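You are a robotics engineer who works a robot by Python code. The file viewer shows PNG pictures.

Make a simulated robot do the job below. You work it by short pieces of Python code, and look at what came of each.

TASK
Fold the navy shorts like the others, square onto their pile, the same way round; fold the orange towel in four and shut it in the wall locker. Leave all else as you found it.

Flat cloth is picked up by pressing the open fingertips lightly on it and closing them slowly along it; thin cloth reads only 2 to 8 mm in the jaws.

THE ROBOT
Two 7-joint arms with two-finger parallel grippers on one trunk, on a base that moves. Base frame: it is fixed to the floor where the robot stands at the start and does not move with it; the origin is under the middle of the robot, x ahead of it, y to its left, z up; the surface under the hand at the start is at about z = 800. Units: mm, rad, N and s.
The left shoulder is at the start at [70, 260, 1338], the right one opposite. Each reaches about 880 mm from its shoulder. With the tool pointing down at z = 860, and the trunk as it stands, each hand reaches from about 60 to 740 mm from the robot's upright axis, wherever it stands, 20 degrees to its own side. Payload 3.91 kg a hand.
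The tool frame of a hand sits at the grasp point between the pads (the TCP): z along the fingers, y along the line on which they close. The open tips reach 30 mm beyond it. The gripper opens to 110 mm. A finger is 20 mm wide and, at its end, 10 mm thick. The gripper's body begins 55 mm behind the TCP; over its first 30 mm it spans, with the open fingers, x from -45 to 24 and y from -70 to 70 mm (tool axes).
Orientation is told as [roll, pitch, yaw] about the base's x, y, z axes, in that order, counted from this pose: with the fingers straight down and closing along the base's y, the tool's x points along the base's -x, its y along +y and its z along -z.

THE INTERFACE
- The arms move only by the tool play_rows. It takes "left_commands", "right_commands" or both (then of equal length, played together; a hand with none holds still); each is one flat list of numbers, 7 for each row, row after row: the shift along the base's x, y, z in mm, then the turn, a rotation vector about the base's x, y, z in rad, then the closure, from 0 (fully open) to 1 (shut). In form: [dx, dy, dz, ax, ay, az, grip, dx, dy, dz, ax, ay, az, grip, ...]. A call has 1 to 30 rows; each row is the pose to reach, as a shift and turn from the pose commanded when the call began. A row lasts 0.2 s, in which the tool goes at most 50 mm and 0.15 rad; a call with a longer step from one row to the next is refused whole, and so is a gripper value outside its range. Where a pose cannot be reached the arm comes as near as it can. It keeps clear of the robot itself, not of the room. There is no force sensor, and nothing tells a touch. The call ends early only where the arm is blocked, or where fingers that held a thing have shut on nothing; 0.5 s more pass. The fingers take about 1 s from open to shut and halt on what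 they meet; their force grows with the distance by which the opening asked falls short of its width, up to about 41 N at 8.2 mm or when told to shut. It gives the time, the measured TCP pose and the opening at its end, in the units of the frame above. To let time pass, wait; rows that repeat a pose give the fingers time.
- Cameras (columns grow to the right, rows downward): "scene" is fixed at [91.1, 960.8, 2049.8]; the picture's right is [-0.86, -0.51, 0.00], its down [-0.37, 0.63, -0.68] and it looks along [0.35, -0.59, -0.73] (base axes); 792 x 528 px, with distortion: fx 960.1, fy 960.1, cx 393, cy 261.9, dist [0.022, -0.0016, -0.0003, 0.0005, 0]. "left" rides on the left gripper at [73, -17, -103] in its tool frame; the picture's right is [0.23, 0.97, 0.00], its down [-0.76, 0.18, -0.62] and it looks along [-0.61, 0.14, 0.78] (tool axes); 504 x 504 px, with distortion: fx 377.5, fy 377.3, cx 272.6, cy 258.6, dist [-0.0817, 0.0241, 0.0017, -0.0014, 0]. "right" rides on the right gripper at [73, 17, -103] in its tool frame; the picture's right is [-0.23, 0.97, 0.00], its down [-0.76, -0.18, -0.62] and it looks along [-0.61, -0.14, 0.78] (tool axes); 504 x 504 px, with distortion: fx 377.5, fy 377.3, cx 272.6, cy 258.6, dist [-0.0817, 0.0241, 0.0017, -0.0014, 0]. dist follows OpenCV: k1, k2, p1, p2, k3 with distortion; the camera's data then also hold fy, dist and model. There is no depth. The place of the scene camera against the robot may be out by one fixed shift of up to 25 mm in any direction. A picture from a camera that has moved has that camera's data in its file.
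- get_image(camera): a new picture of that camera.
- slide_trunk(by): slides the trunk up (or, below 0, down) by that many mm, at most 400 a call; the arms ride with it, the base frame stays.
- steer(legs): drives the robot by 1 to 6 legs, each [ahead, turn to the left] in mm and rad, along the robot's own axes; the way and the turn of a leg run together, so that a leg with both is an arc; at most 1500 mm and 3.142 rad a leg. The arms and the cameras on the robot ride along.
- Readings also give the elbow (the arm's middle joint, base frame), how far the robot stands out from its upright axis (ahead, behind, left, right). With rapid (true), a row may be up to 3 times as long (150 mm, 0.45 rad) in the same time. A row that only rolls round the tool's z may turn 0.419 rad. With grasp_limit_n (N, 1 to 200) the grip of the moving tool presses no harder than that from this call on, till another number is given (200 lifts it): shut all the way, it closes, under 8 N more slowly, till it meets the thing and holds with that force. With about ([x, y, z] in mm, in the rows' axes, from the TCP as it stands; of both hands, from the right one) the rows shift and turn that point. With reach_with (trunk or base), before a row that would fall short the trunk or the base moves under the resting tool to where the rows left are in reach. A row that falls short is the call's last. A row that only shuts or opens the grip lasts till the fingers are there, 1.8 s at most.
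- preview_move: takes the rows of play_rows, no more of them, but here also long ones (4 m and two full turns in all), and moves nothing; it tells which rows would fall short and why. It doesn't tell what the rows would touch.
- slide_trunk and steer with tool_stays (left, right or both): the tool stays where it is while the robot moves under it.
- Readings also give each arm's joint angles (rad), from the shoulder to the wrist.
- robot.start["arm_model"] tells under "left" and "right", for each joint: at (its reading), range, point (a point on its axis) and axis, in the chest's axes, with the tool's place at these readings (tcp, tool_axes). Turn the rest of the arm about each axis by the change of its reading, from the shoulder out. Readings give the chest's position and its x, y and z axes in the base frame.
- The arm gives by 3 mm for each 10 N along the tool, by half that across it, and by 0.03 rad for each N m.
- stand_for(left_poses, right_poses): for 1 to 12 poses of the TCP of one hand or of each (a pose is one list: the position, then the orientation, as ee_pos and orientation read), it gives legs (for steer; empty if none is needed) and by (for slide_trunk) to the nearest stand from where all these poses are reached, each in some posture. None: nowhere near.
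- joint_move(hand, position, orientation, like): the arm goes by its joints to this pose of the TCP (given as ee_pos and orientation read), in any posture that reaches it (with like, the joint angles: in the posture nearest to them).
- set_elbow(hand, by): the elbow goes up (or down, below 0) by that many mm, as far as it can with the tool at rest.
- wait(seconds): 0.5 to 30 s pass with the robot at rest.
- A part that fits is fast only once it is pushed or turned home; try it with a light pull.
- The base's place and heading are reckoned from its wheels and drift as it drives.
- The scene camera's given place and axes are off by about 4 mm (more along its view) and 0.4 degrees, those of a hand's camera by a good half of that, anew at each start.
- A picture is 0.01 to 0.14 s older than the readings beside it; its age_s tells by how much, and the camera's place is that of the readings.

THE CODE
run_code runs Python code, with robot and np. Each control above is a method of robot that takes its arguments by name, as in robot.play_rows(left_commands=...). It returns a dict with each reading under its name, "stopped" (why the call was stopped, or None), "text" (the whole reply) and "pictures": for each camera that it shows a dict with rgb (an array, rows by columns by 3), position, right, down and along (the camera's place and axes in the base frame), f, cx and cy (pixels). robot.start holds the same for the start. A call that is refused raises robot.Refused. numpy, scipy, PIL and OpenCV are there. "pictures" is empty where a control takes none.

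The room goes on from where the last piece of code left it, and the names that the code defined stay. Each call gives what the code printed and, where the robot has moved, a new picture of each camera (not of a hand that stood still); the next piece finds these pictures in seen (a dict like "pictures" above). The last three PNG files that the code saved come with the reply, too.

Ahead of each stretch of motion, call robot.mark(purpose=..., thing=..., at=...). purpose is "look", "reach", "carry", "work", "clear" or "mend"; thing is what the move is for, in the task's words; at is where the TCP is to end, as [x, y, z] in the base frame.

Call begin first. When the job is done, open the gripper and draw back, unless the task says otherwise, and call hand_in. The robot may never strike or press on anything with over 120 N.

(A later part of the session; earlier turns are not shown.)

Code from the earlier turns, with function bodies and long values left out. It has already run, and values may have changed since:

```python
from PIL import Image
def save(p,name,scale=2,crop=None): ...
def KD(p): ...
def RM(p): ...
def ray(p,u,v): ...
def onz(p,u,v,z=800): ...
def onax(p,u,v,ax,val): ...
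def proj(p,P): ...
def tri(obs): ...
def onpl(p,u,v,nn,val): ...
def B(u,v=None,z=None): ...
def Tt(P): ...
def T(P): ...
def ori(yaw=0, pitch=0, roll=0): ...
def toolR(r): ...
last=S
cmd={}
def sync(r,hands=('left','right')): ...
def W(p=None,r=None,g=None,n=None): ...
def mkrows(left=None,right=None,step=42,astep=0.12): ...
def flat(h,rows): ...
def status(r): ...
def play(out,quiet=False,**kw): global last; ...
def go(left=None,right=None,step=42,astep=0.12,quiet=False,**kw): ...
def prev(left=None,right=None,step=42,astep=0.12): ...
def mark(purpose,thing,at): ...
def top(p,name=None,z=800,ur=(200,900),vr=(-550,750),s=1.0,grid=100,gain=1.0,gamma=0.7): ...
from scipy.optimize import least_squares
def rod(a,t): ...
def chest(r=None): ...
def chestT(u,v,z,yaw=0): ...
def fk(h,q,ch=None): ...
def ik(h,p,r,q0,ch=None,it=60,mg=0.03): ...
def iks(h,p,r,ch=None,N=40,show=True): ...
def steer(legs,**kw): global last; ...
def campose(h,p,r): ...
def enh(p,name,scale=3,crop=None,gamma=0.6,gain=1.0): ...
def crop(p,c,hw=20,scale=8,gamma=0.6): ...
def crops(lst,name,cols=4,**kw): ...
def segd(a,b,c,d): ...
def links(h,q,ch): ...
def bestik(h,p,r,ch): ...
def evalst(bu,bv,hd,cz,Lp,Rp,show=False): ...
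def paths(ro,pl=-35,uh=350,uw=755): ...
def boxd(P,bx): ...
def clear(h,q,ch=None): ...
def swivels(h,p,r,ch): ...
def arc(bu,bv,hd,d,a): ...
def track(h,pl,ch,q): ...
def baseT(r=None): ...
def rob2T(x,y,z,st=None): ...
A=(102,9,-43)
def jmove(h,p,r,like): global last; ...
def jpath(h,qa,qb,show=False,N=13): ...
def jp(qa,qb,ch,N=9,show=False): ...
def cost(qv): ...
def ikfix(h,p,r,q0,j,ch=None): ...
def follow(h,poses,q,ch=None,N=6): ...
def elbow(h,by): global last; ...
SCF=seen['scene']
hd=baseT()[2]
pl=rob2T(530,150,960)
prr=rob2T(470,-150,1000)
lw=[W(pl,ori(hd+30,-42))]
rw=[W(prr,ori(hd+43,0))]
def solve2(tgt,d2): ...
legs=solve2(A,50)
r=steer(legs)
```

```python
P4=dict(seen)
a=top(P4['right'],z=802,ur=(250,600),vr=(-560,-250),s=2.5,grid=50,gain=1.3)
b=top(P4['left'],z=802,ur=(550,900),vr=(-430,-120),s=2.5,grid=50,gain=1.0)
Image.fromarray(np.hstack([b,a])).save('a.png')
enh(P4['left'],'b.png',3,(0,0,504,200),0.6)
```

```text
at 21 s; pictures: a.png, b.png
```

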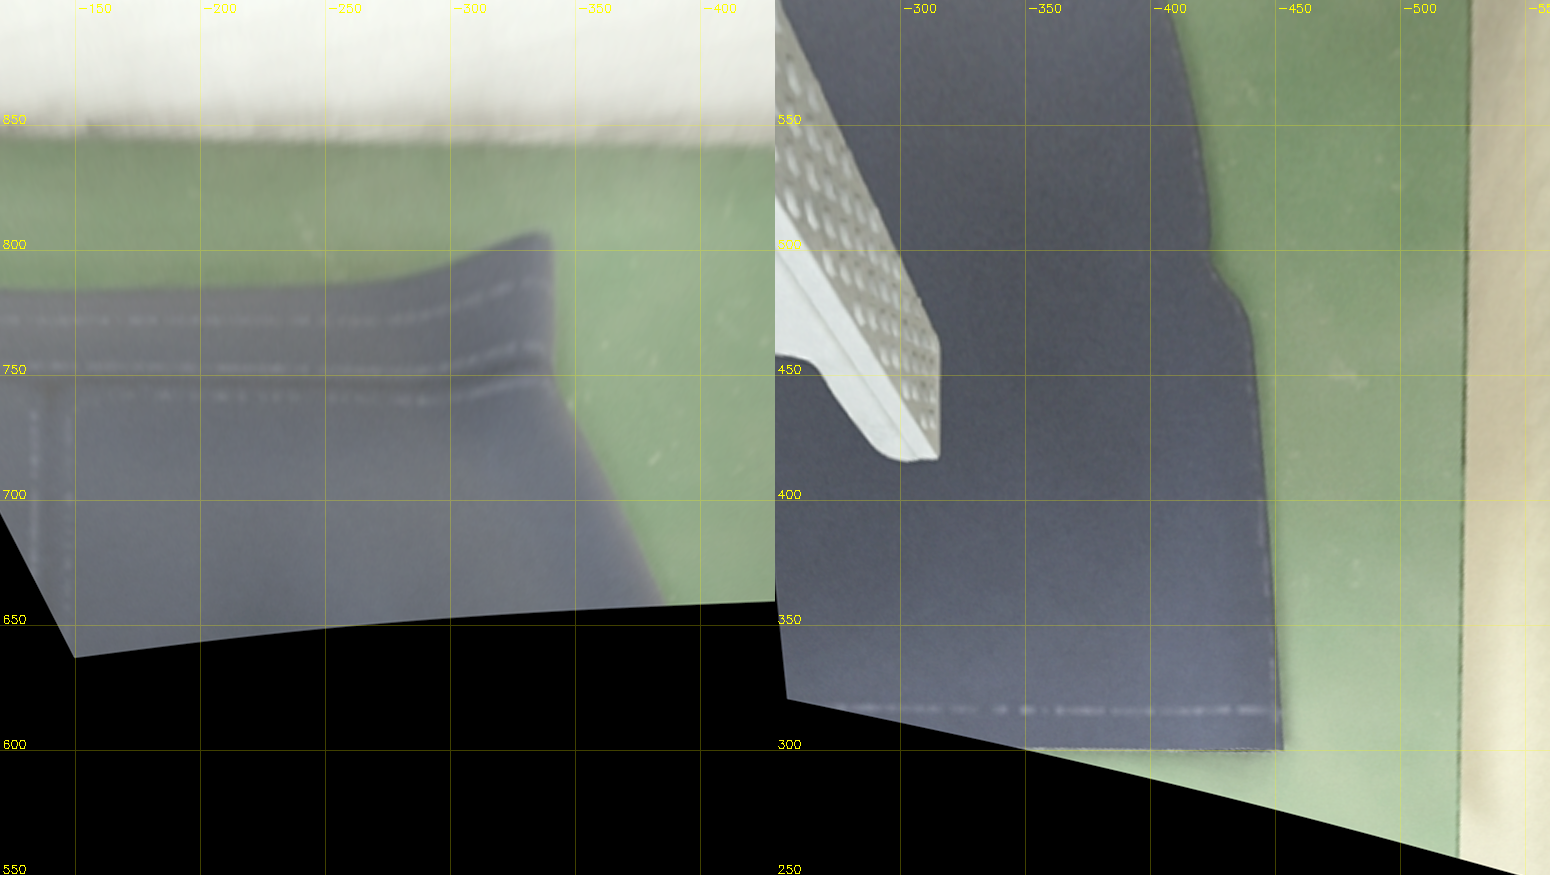

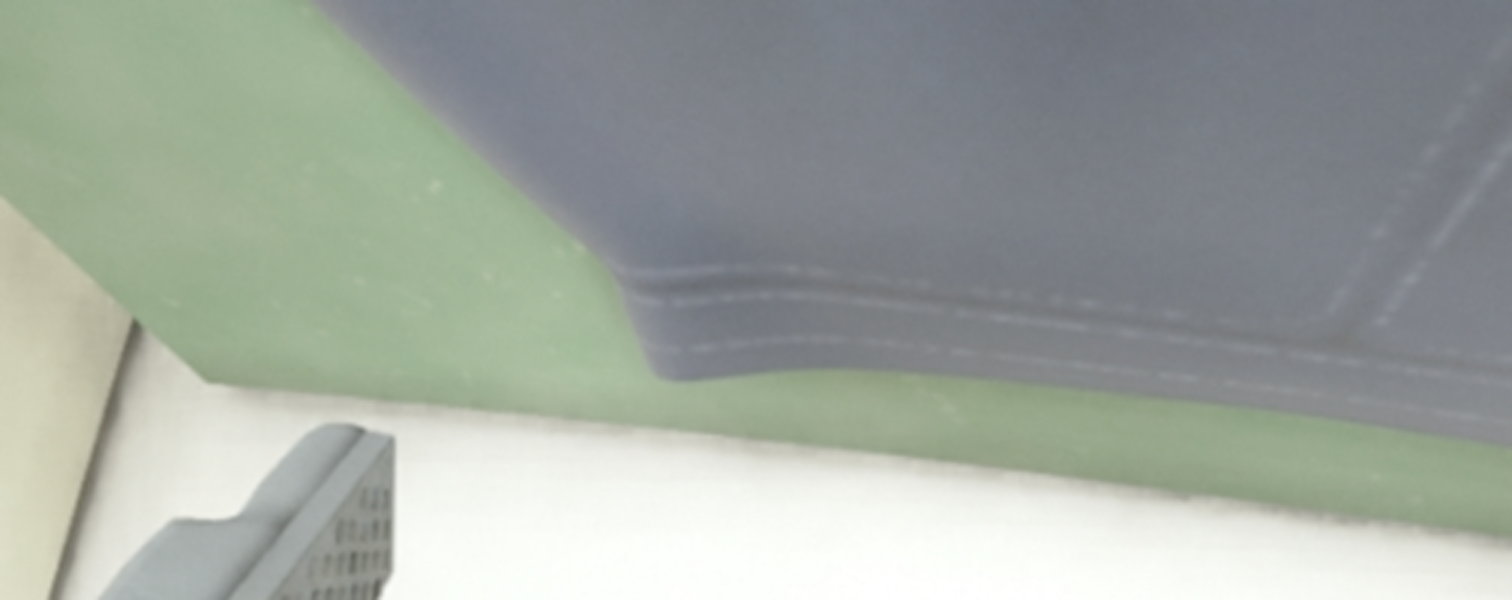

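```python
G=lambda w:1-w/110.
lw=[W((728,-308,870),ori(0,-35),G(52)),W((748,-310,836),n=3),W((748,-310,830),n=2)]
rw=[W((340,-428,875),ori(0,0),G(52)),W((340,-428,836)),W((340,-428,830))]
r=prev(left=lw,right=rw)
if 'every row' in r['text']:
    mark('reach','navy shorts',(748,-310,830)); go(left=lw,right=rw)
```

```text
10 rows; every row is in reach
left tcp [ 747.6 -310.3  832.9] ypr [  0.4 -35.3  -0.2] w 52.0 elbow [ 537.5  -29.  1071. ] q [0.735, 0.089, -0.86, 0.846, 0.082, -1.251, 1.386]
right tcp [ 340.2 -428.2  832.3] ypr [-0.1  0.1  0. ] w 51.8 elbow [ 180.9 -532.7 1234. ] q [1.328, 0.283, -2.105, 1.541, -0.963, -0.213, 2.07]
t 23.3 base [103.1, 22.4, -0.608] chest z 1338.2 stopped None
at 23 s; pictures: scene, right, left
```

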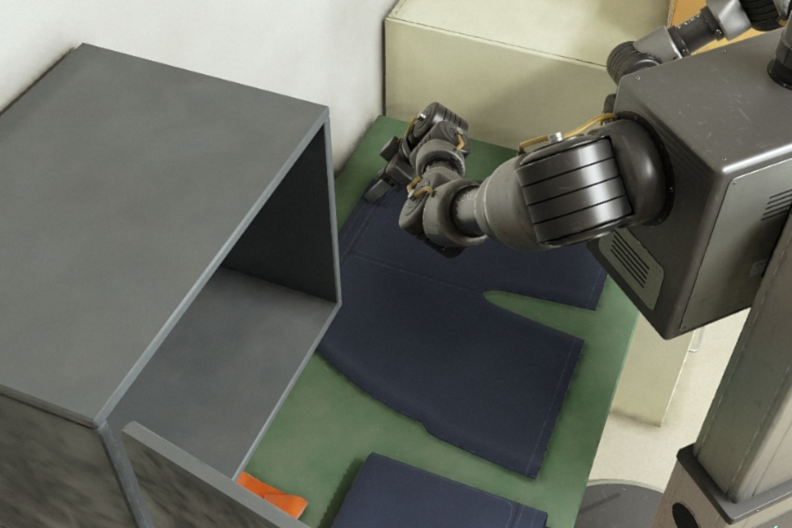

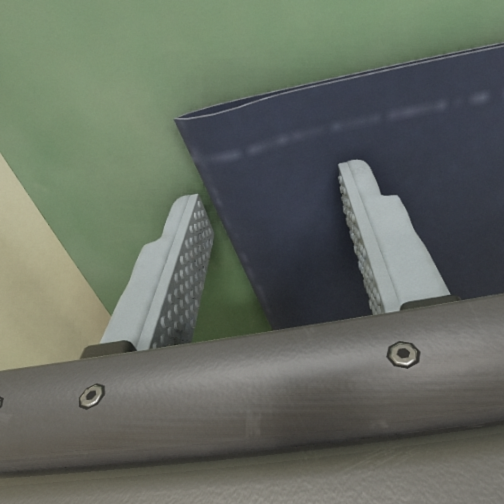

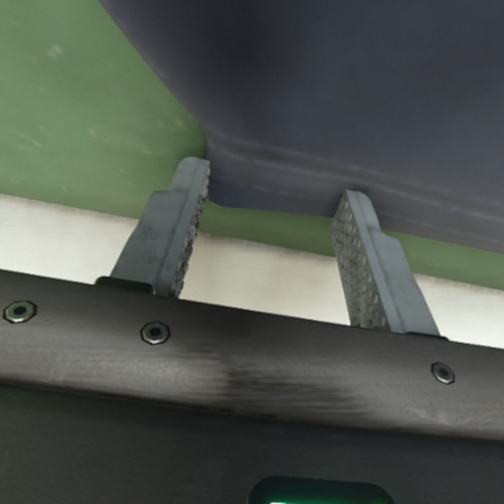

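```python
mark('work','navy shorts',(748,-296,830))
go(left=[W((748,-298,830.5),g=G(12),n=6),W((748,-296,830.5),g=1,n=2),W(n=2)],right=[W((340,-416,830.5),g=G(12),n=6),W((340,-414,830.5),g=1,n=2),W(n=2)])
go(left=[W((748,-285,865),n=3)],right=[W((340,-400,885),n=3)])
```

```text
left tcp [ 746.8 -297.3  834. ] ypr [  0.3 -35.4  -0.4] w 6.0 elbow [ 541.2  -10.3 1061. ] q [0.702, 0.133, -0.859, 0.944, 0.089, -1.288, 1.379]
right tcp [ 341.1 -414.6  833.2] ypr [-0.1 -0.2  0. ] w 11.2 elbow [ 187.4 -529.6 1234.1] q [1.335, 0.265, -2.117, 1.576, -0.96, -0.23, 2.117]
t 25.8 base [103.1, 22.4, -0.608] chest z 1336.9 stopped None
left tcp [ 747.2 -285.4  865.1] ypr [  0.1 -35.2   0.1] w 5.6 elbow [ 551.4   11.4 1057. ] q [0.677, 0.19, -0.826, 1.121, 0.082, -1.414, 1.346]
right tcp [ 340.  -401.   884.8] ypr [-0.1 -0.2  0.1] w 8.8 elbow [ 187.2 -537.7 1266. ] q [1.417, 0.284, -2.056, 1.737, -1.066, -0.23, 2.244]
t 27.1 base [103.1, 22.4, -0.608] chest z 1336.9 stopped None
at 27 s; pictures: scene, right, left
```

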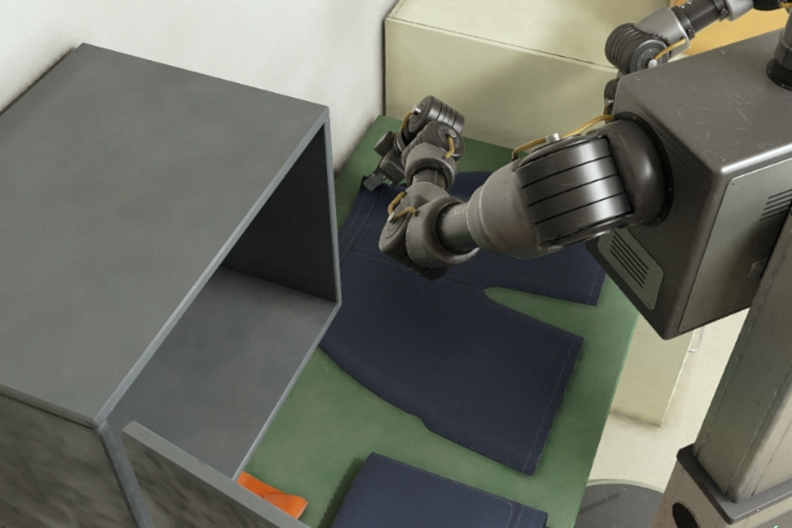

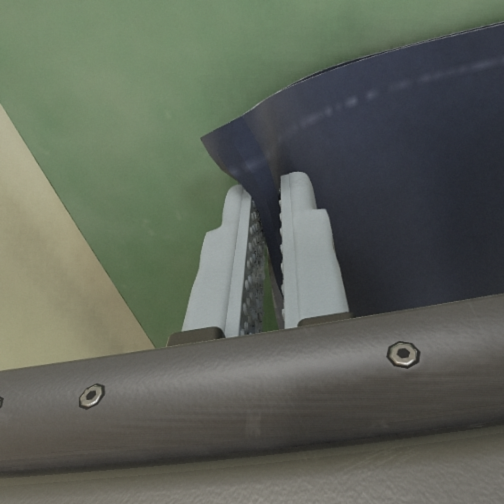

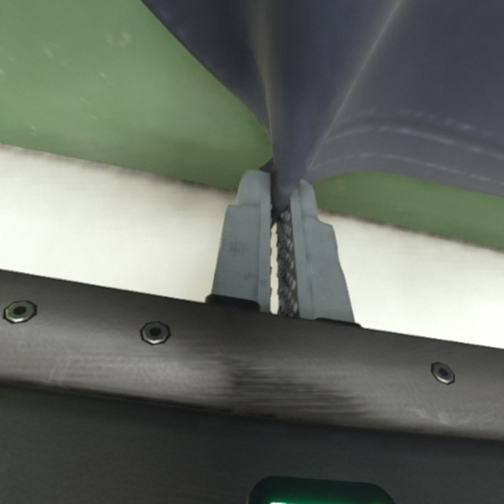

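```python
a=top(SCF,z=803,ur=(230,870),vr=(-300,300),s=1.3,grid=50,gain=1.4);b=top(seen['scene'],z=803,ur=(230,870),vr=(-300,300),s=1.3,grid=50,gain=1.4)
Image.fromarray(np.hstack([a,b])).save('a.png')
lw=[W((748,-235,925),ori(0,-35)),W((748,-150,955),ori(0,-35))]
rw=[W((340,-305,990),ori(0,0,12)),W((340,-165,1040),ori(0,0,22))]
r=prev(left=lw,right=rw,step=30)
```

```text
10 rows; every row is in reach
at 28 s; pictures: scene, a.png
```

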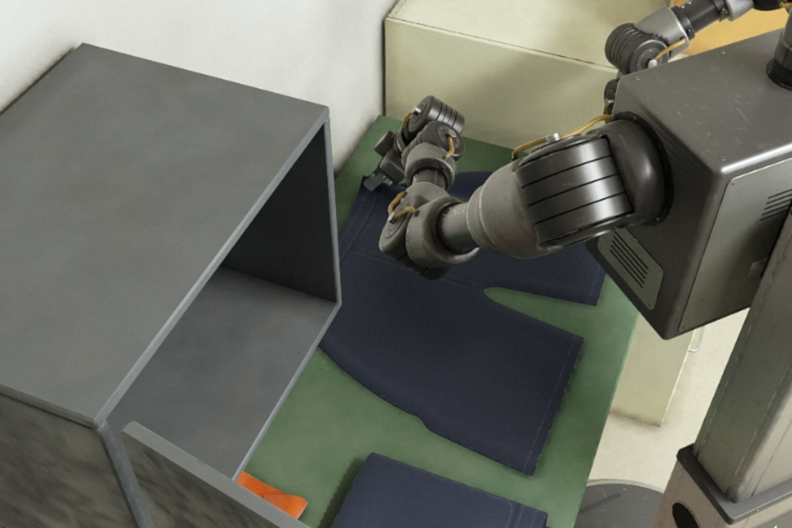

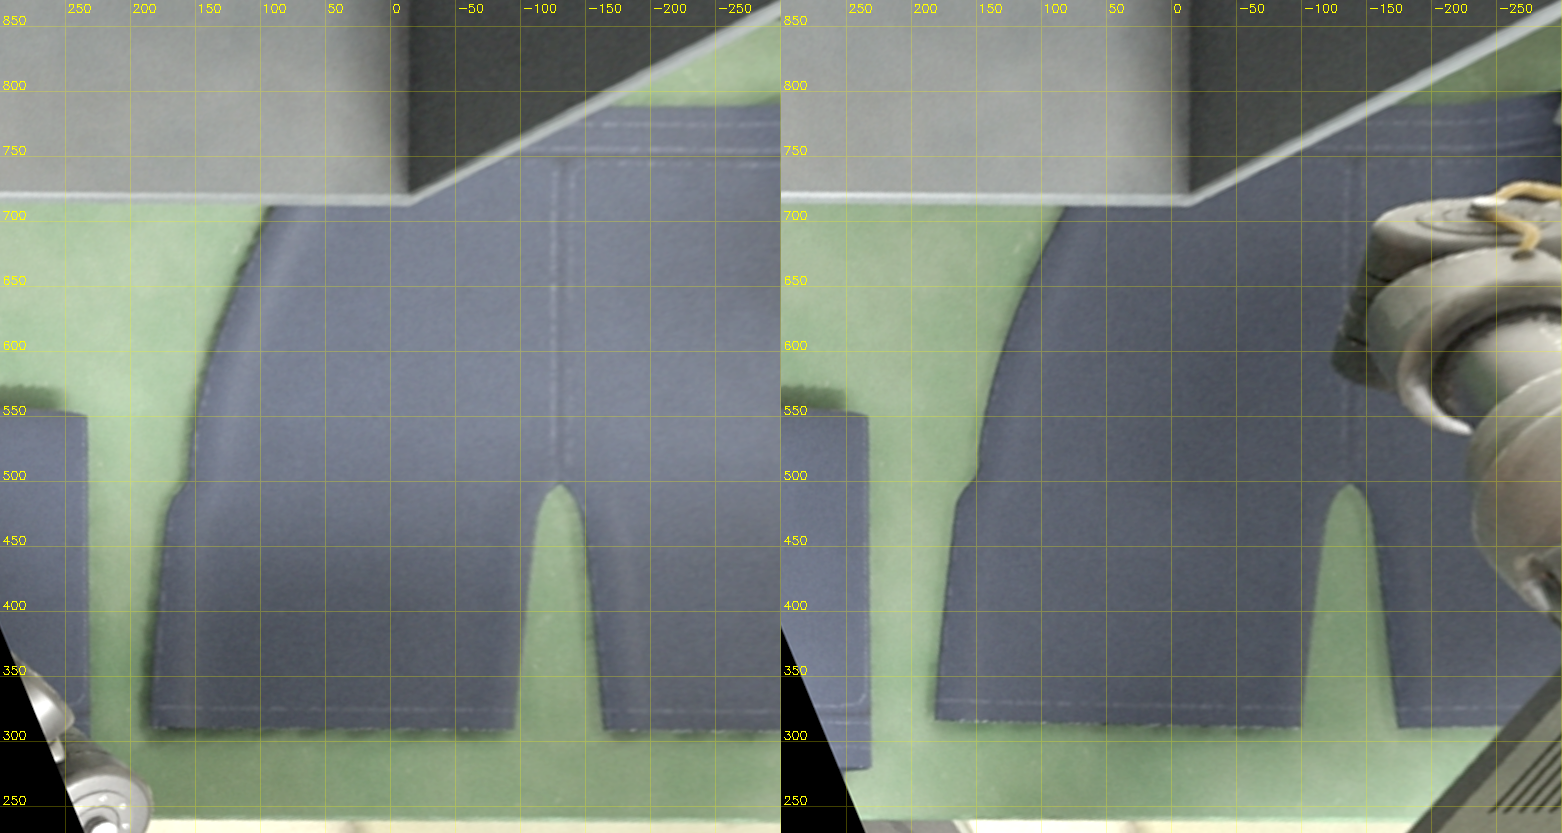

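```python
mark('work','navy shorts',(748,-150,955))
r=go(left=lw,right=rw,step=30); print(clear('left',last['left_joint angles']))
```

```text
left tcp [ 747.7 -150.7  955. ] ypr [  0.  -35.1   0.1] w 5.6 elbow [ 555.9  139.1 1030. ] q [0.421, 0.435, -0.518, 1.787, 0.005, -1.731, 1.194]
right tcp [ 339.8 -166.  1039.9] ypr [ 0.   0.2 22.1] w 8.8 elbow [ 260.  -482.6 1323. ] q [1.545, 0.052, -1.747, 2.145, -1.065, -0.017, 2.876]
t 30.2 base [103.1, 22.4, -0.608] chest z 1337.9 stopped None
(139, 515)
at 31 s; pictures: scene, right, left
```

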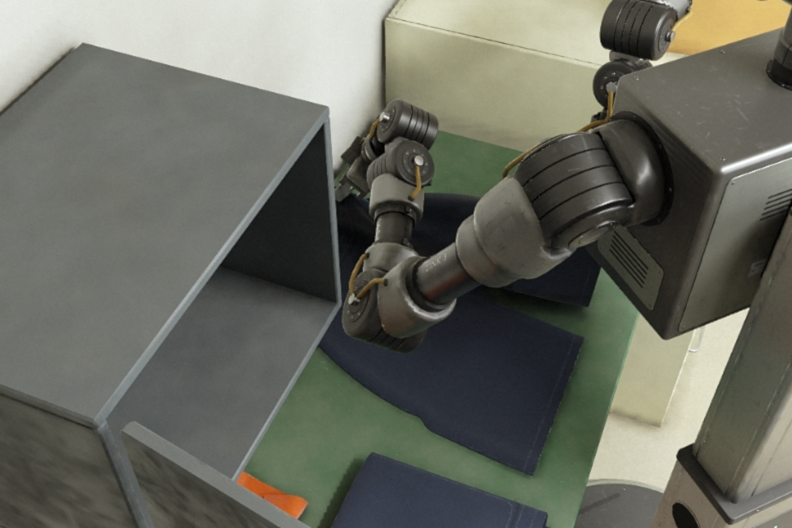

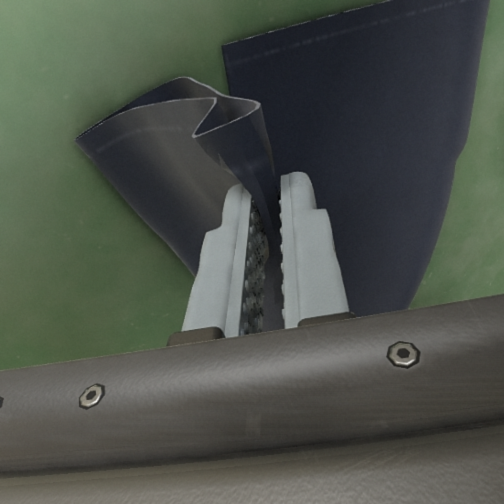

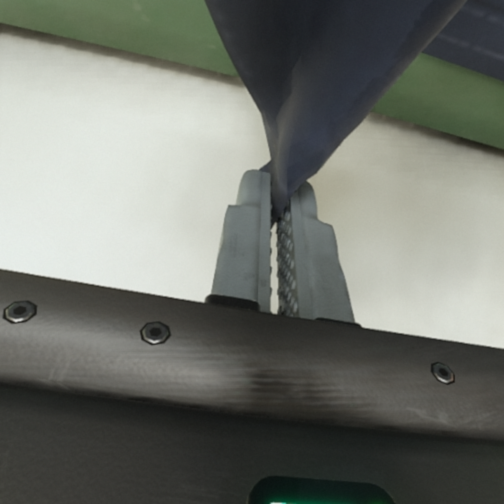

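```python
mark('work','navy shorts',(748,-150,955))
c0={h:list(cmd[h]) for h in cmd}
r=steer([[-110,float(np.radians(20))]],tool_stays='both'); print(clear('left',last['left_joint angles']))
lw=[W((748,-55,925),ori(0,-35)),W((748,18,845),ori(0,-35))]
rw=[W((343,-5,985),ori(0,0,20)),W((346,125,848),ori(0,0,20))]
r=prev(left=lw,right=rw,step=30)
```

```text
left tcp [ 746.9 -149.7  955. ] ypr [  0.2 -35.   -0.1] w 5.6 elbow [ 450.7   96.9 1143. ] q [0.963, -0.105, -0.752, 0.712, -0.065, -1.223, 1.126]
right tcp [ 339.5 -164.9 1039.6] ypr [ 0.3 -0.1 22. ] w 8.8 elbow [ 237.4 -471.2 1330. ] q [1.566, 0.476, -1.77, 2.129, -1.04, 0.019, 2.786]
t 35.0 base [4.8, 70.8, -0.261] chest z 1338.0 stopped None
base T [15.  69.4  0. ] -23.262086482311425
(198, 423)
13 rows; every row is in reach
at 36 s; pictures: scene
```

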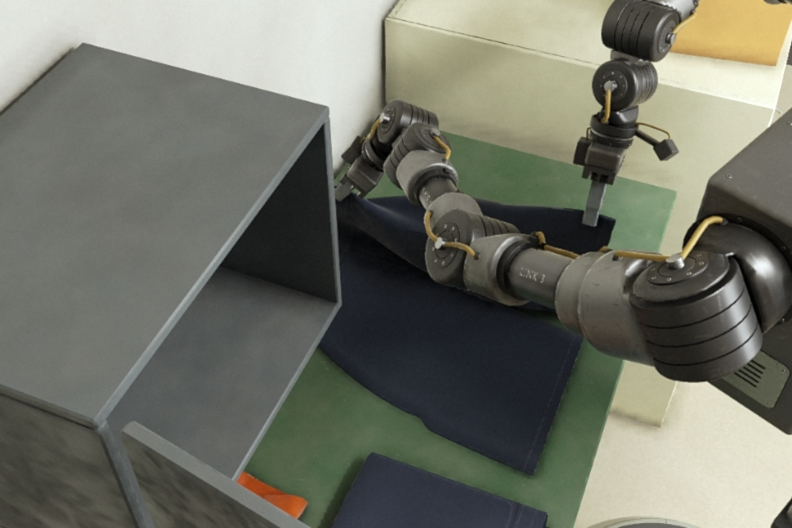

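```python
lw=[W((748,-65,928),ori(0,-35)),W((748,-10,870),ori(0,-35))]
rw=[W((343,-10,990),ori(0,0,18)),W((346,105,885),ori(0,0,12))]
r=prev(left=lw,right=rw,step=30)
if 'every row' in r['text']:
    mark('work','navy shorts',(748,-10,870)); r=go(left=lw,right=rw,step=30); print(clear('left',last['left_joint angles']))
```

```text
12 rows; every row is in reach
left tcp [748.   -9.8 869.8] ypr [  0.2 -34.9  -0.2] w 5.6 elbow [ 435.7  222.4 1063. ] q [0.688, 0.183, -0.689, 1.061, -0.094, -1.176, 1.094]
right tcp [345.8 105.3 884.9] ypr [-0.  -0.2 12.1] w 8.8 elbow [ 317.1 -181.7 1176. ] q [1.105, -0.332, -1.787, 1.452, -1.236, -0.387, 2.882]
t 38.6 base [4.8, 70.8, -0.262] chest z 1337.9 stopped None
(152, 423)
at 39 s; pictures: scene, right, left
```

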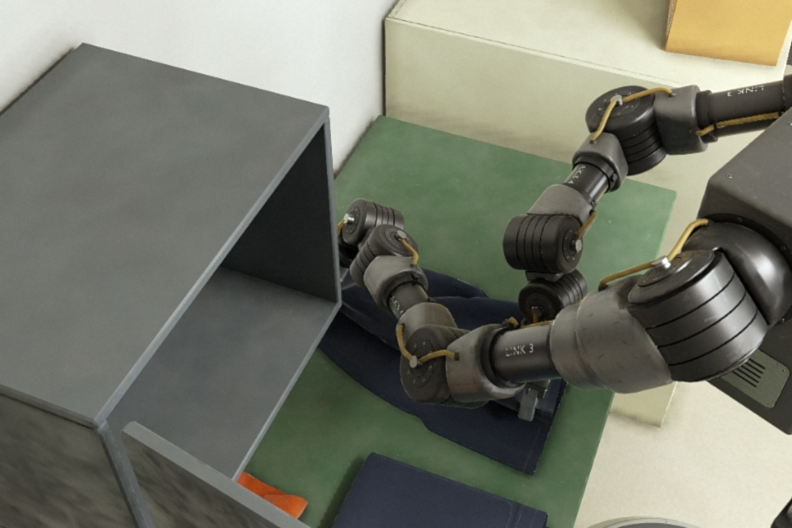

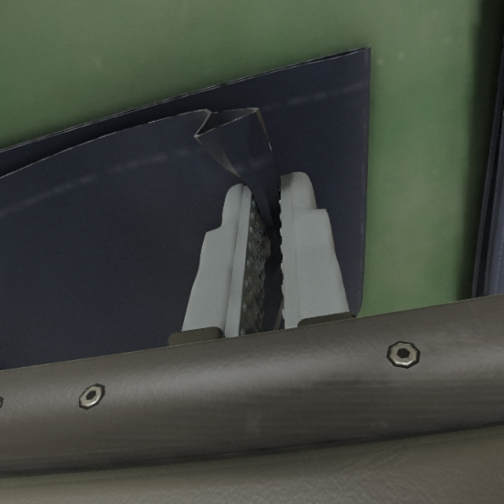

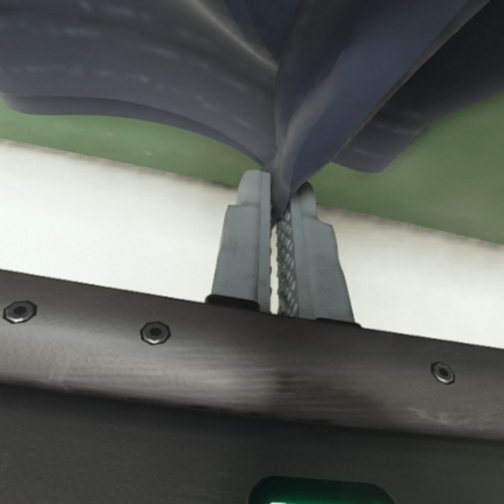

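```python
P5=dict(seen)
a=top(P5['right'],z=806,ur=(250,550),vr=(-100,250),s=2.2,grid=50,gain=1.8)
b=top(P5['left'],z=812,ur=(650,950),vr=(-200,150),s=2.2,grid=50,gain=1.2)
Image.fromarray(np.hstack([b,a])).save('a.png')
enh(P5['scene'],'b.png',3,(300,200,660,528),0.6,1.5)
for uv in ((195,136),(258,109),(208,110),(213,113)): print(uv,[T(onz(P5['right'],*uv,z)) for z in (830,845,860)])
```

```text
(195, 136) [array([321. ,  89.1, 830. ]), array([316.4,  90.1, 845. ]), array([311.8,  91.2, 860. ])]
(258, 109) [array([318. , 117.3, 830. ]), array([313.7, 115.7, 845. ]), array([309.4, 114. , 860. ])]
(208, 110) [array([312.5,  97.6, 830. ]), array([308.7,  97.8, 845. ]), array([305. ,  98.1, 860. ])]
(213, 113) [array([314.2,  99.1, 830. ]), array([310.3,  99.2, 845. ]), array([306.4,  99.3, 860. ])]
at 39 s; pictures: a.png, b.png
```

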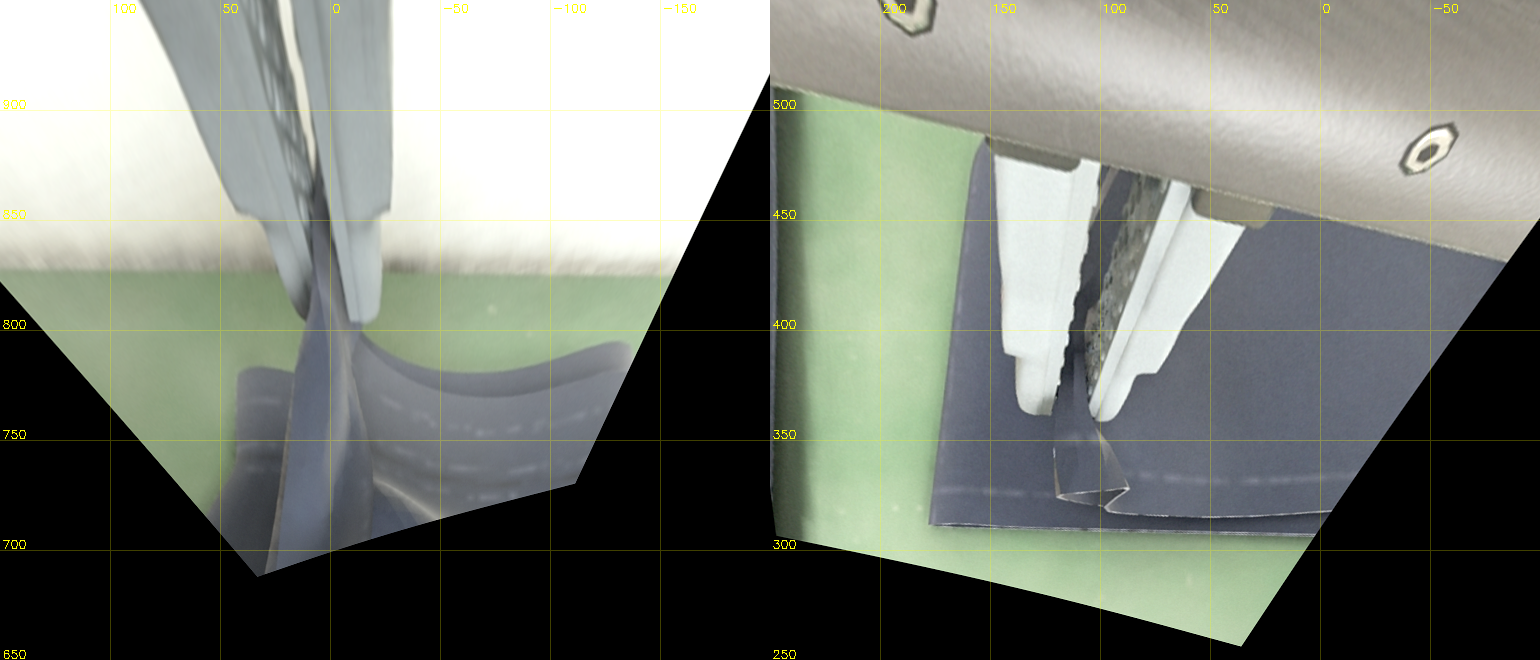

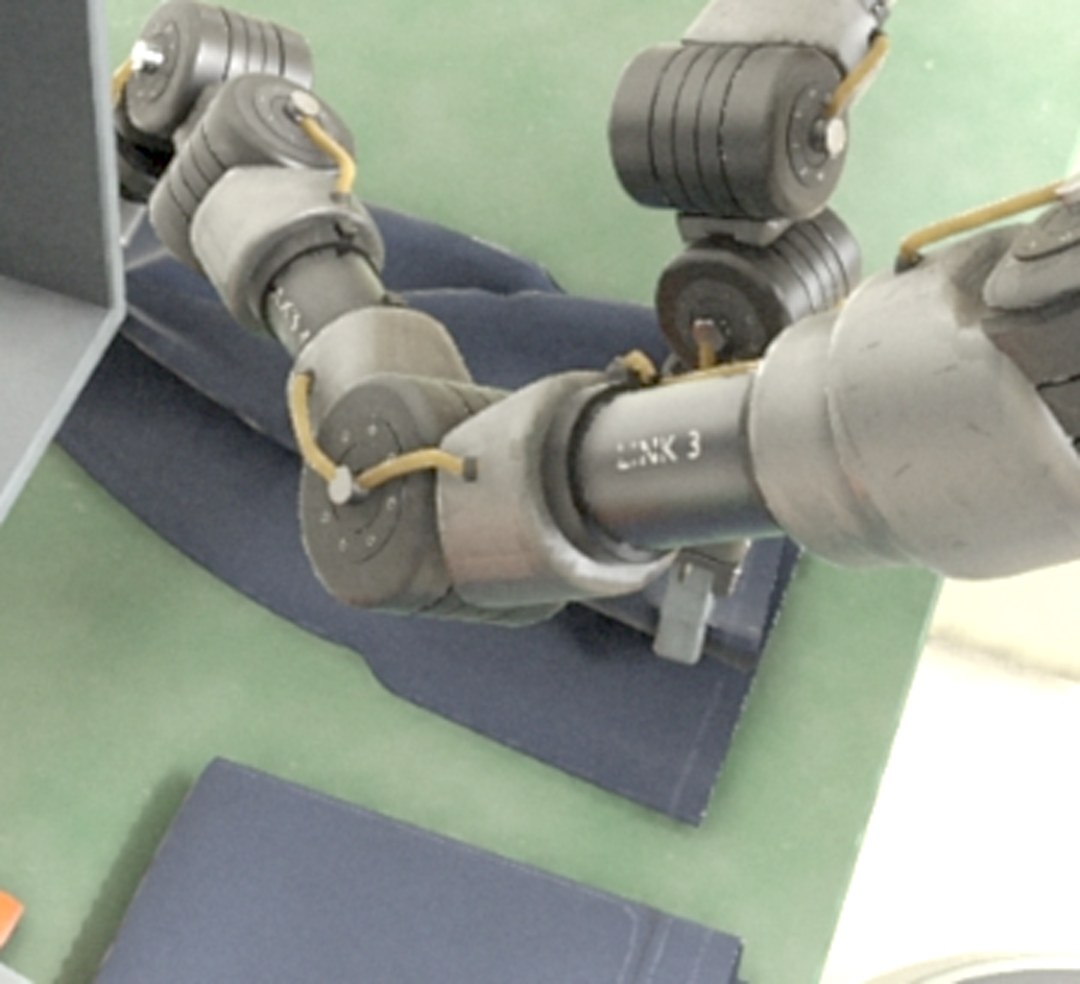

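```python
lw=[W((748,12,846),ori(0,-35,-12),n=4)]
rw=[W((346,135,846),ori(0,0,15),n=4)]
r=prev(left=lw,right=rw,step=30)
if 'every row' in r['text']:
    mark('work','navy shorts',(748,12,846)); r=go(left=lw,right=rw,step=30); print(clear('left',last['left_joint angles']))
```

```text
4 rows; right hand would fall short: row 4 (row 4: the arm would meet the robot's body; short by 9.0 mm and 0.017 rad; the last pose is in reach with the trunk moved by -50.0 mm; with reach_with the robot looks for a place from which the rows are in reach)
at 39 s; pictures: scene
```

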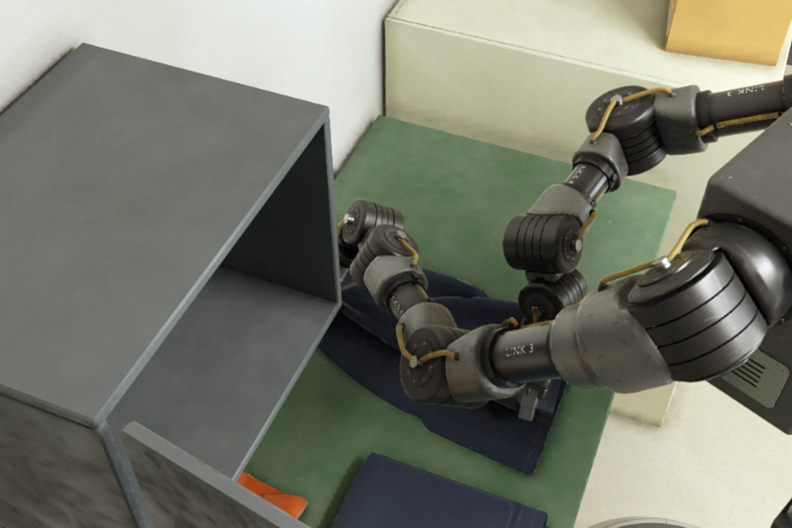

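```python
for ro in (19,22,25):
    rw=[W((346,141-30*np.sin(np.radians(ro)),847),ori(0,0,ro),n=4)]
    r=prev(left=lw,right=rw,step=30)
    if 'every row' in r['text']:
        print(ro); mark('work','navy shorts',(748,12,846)); r=go(left=lw,right=rw,step=30); print(clear('left',last['left_joint angles'])); break
```

```text
4 rows; every row is in reach
19
left tcp [748.   12.8 846.3] ypr [  0.1 -35.1 -11.8] w 5.4 elbow [ 415.9  259.6 1041. ] q [0.574, 0.243, -0.51, 1.119, -0.251, -0.942, 1.068]
right tcp [345.4 131.9 847. ] ypr [-0.1 -0.3 18.8] w 8.8 elbow [ 289.6 -182.8 1127. ] q [0.948, -0.297, -1.74, 1.339, -1.105, -0.456, 2.642]
t 40.9 base [4.8, 70.8, -0.262] chest z 1337.6 stopped None
(155, 412)
at 41 s; pictures: scene, right, left
```

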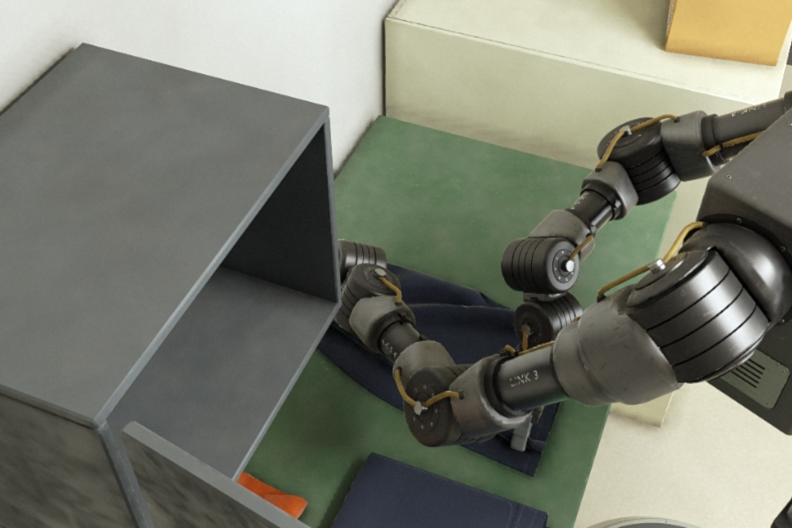

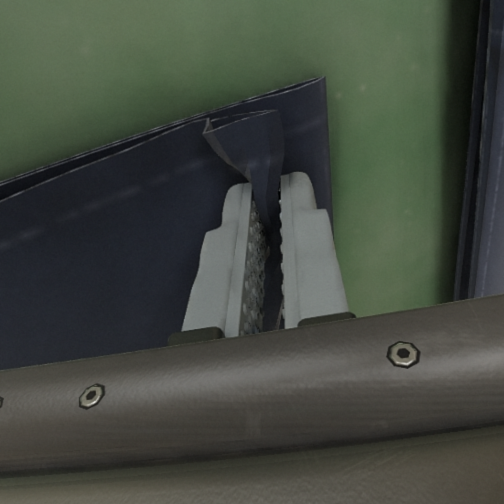

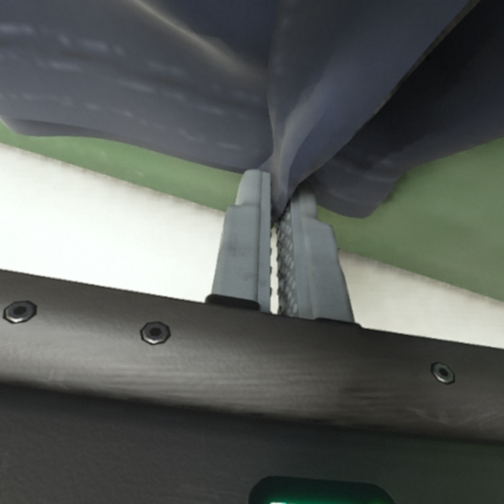

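```python
lw=[W((748,30,852),ori(0,-35,-8),G(50),n=4)]
rw=[W((346,146,856),ori(0,0,26),G(50),n=4)]
r=prev(left=lw,right=rw,step=30)
if 'every row' in r['text']:
    mark('clear','navy shorts',(748,30,852)); r=go(left=lw,right=rw,step=30); print(clear('left',last['left_joint angles']))
```

```text
4 rows; every row is in reach
left tcp [748.2  30.7 851.6] ypr [  0.1 -34.9  -8.2] w 49.8 elbow [ 416.2  268.7 1041. ] q [0.567, 0.264, -0.518, 1.162, -0.234, -1.023, 1.07]
right tcp [345.6 146.7 856.6] ypr [ 0.  -0.1 26. ] w 50.2 elbow [ 283.5 -197.  1118. ] q [0.922, -0.251, -1.703, 1.381, -1.014, -0.422, 2.569]
t 42.4 base [4.8, 70.8, -0.262] chest z 1337.6 stopped None
(150, 406)
at 42 s; pictures: scene, right, left
```

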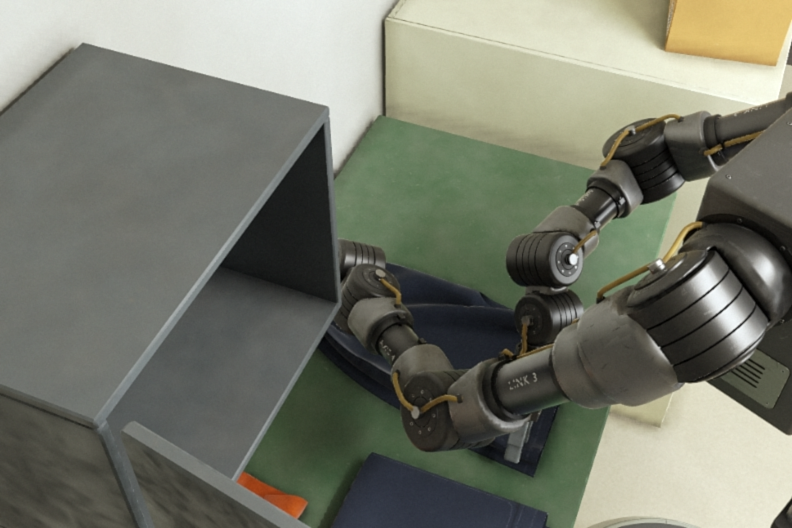

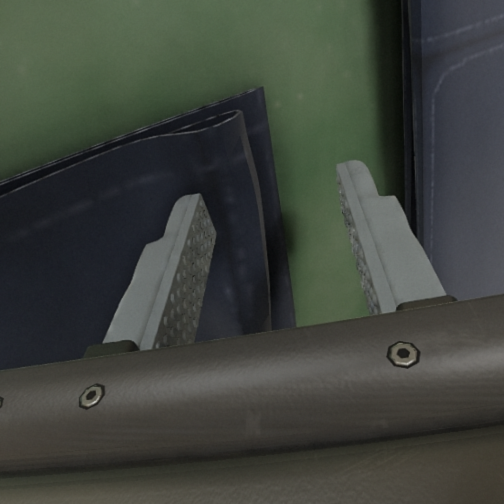

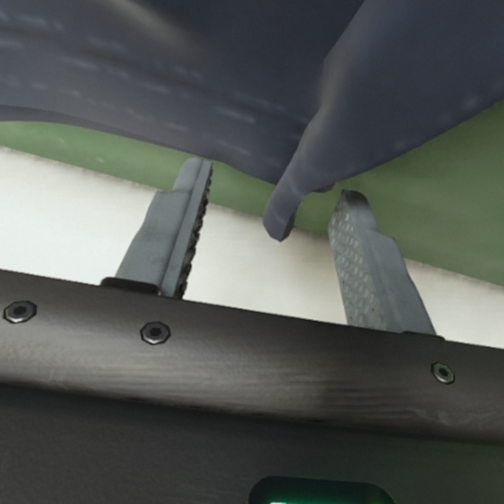

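```python
lw=[W((748,72,850),ori(0,-35,-5),n=3),W((735,85,885),ori(0,-35,0),n=2),W((690,60,950),ori(0,-25,0))]
rw=[W((346,135,900),ori(0,0,24)),W((346,80,940),ori(0,0,15)),W((380,-80,1000),ori(15,0,0))]
r=prev(left=lw,right=rw)
if 'every row' in r['text']:
    mark('clear','navy shorts',(690,60,950)); r=go(left=lw,right=rw); print(clear('left',last['left_joint angles']))
```

```text
10 rows; every row is in reach
left tcp [690.3  60.  950.6] ypr [ -0.1 -24.8   0.1] w 49.8 elbow [ 382.8  234.1 1023. ] q [0.487, 0.112, -0.12, 1.562, -0.504, -1.665, 0.986]
right tcp [ 379.8  -80.5 1000.1] ypr [14.8  0.   0. ] w 50.2 elbow [ 340.6 -297.3 1346. ] q [1.611, -0.068, -1.908, 1.852, -1.234, -0.052, 2.808]
t 45.8 base [4.8, 70.8, -0.262] chest z 1341.0 stopped None
(131, 423)
at 46 s; pictures: scene, right, left
```

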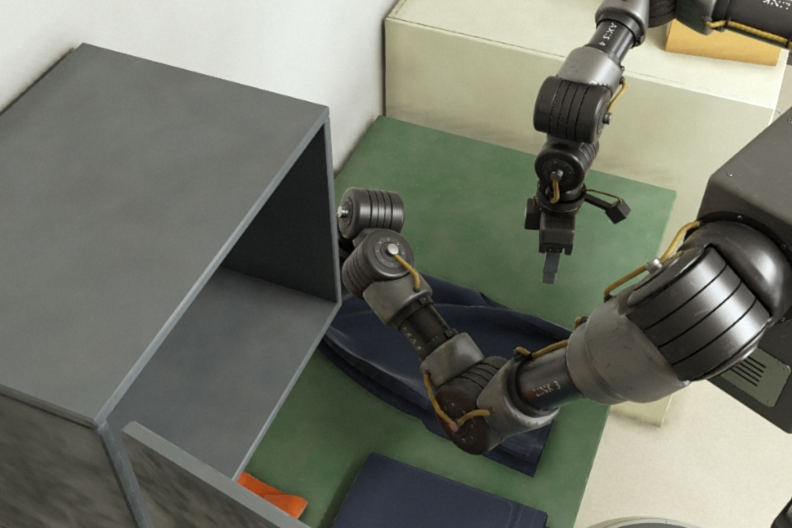

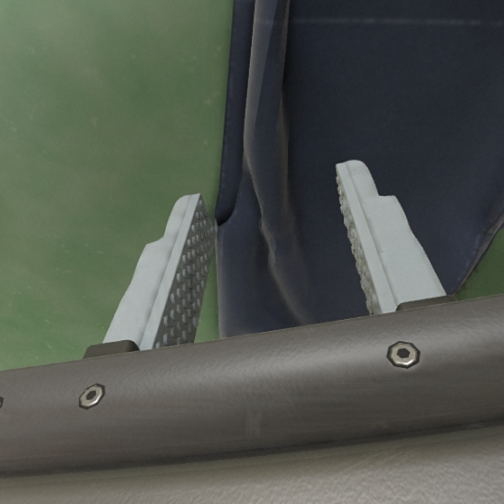

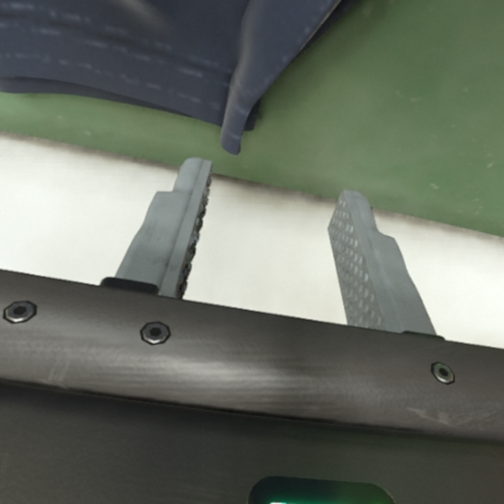

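```python
P6=dict(seen)
enh(P6['scene'],'a.png',3,(300,220,620,500),0.6,1.8)
a=top(P6['right'],z=810,ur=(280,850),vr=(-200,250),s=1.6,grid=50,gain=1.8)
b=top(P6['left'],z=812,ur=(280,850),vr=(-200,250),s=1.6,grid=50,gain=1.4)
Image.fromarray(np.hstack([b,a])).save('b.png')
enh(P6['left'],'c.png',3,(0,0,400,200),0.6,1.5)
```

```text
at 46 s; pictures: a.png, b.png, c.png
```

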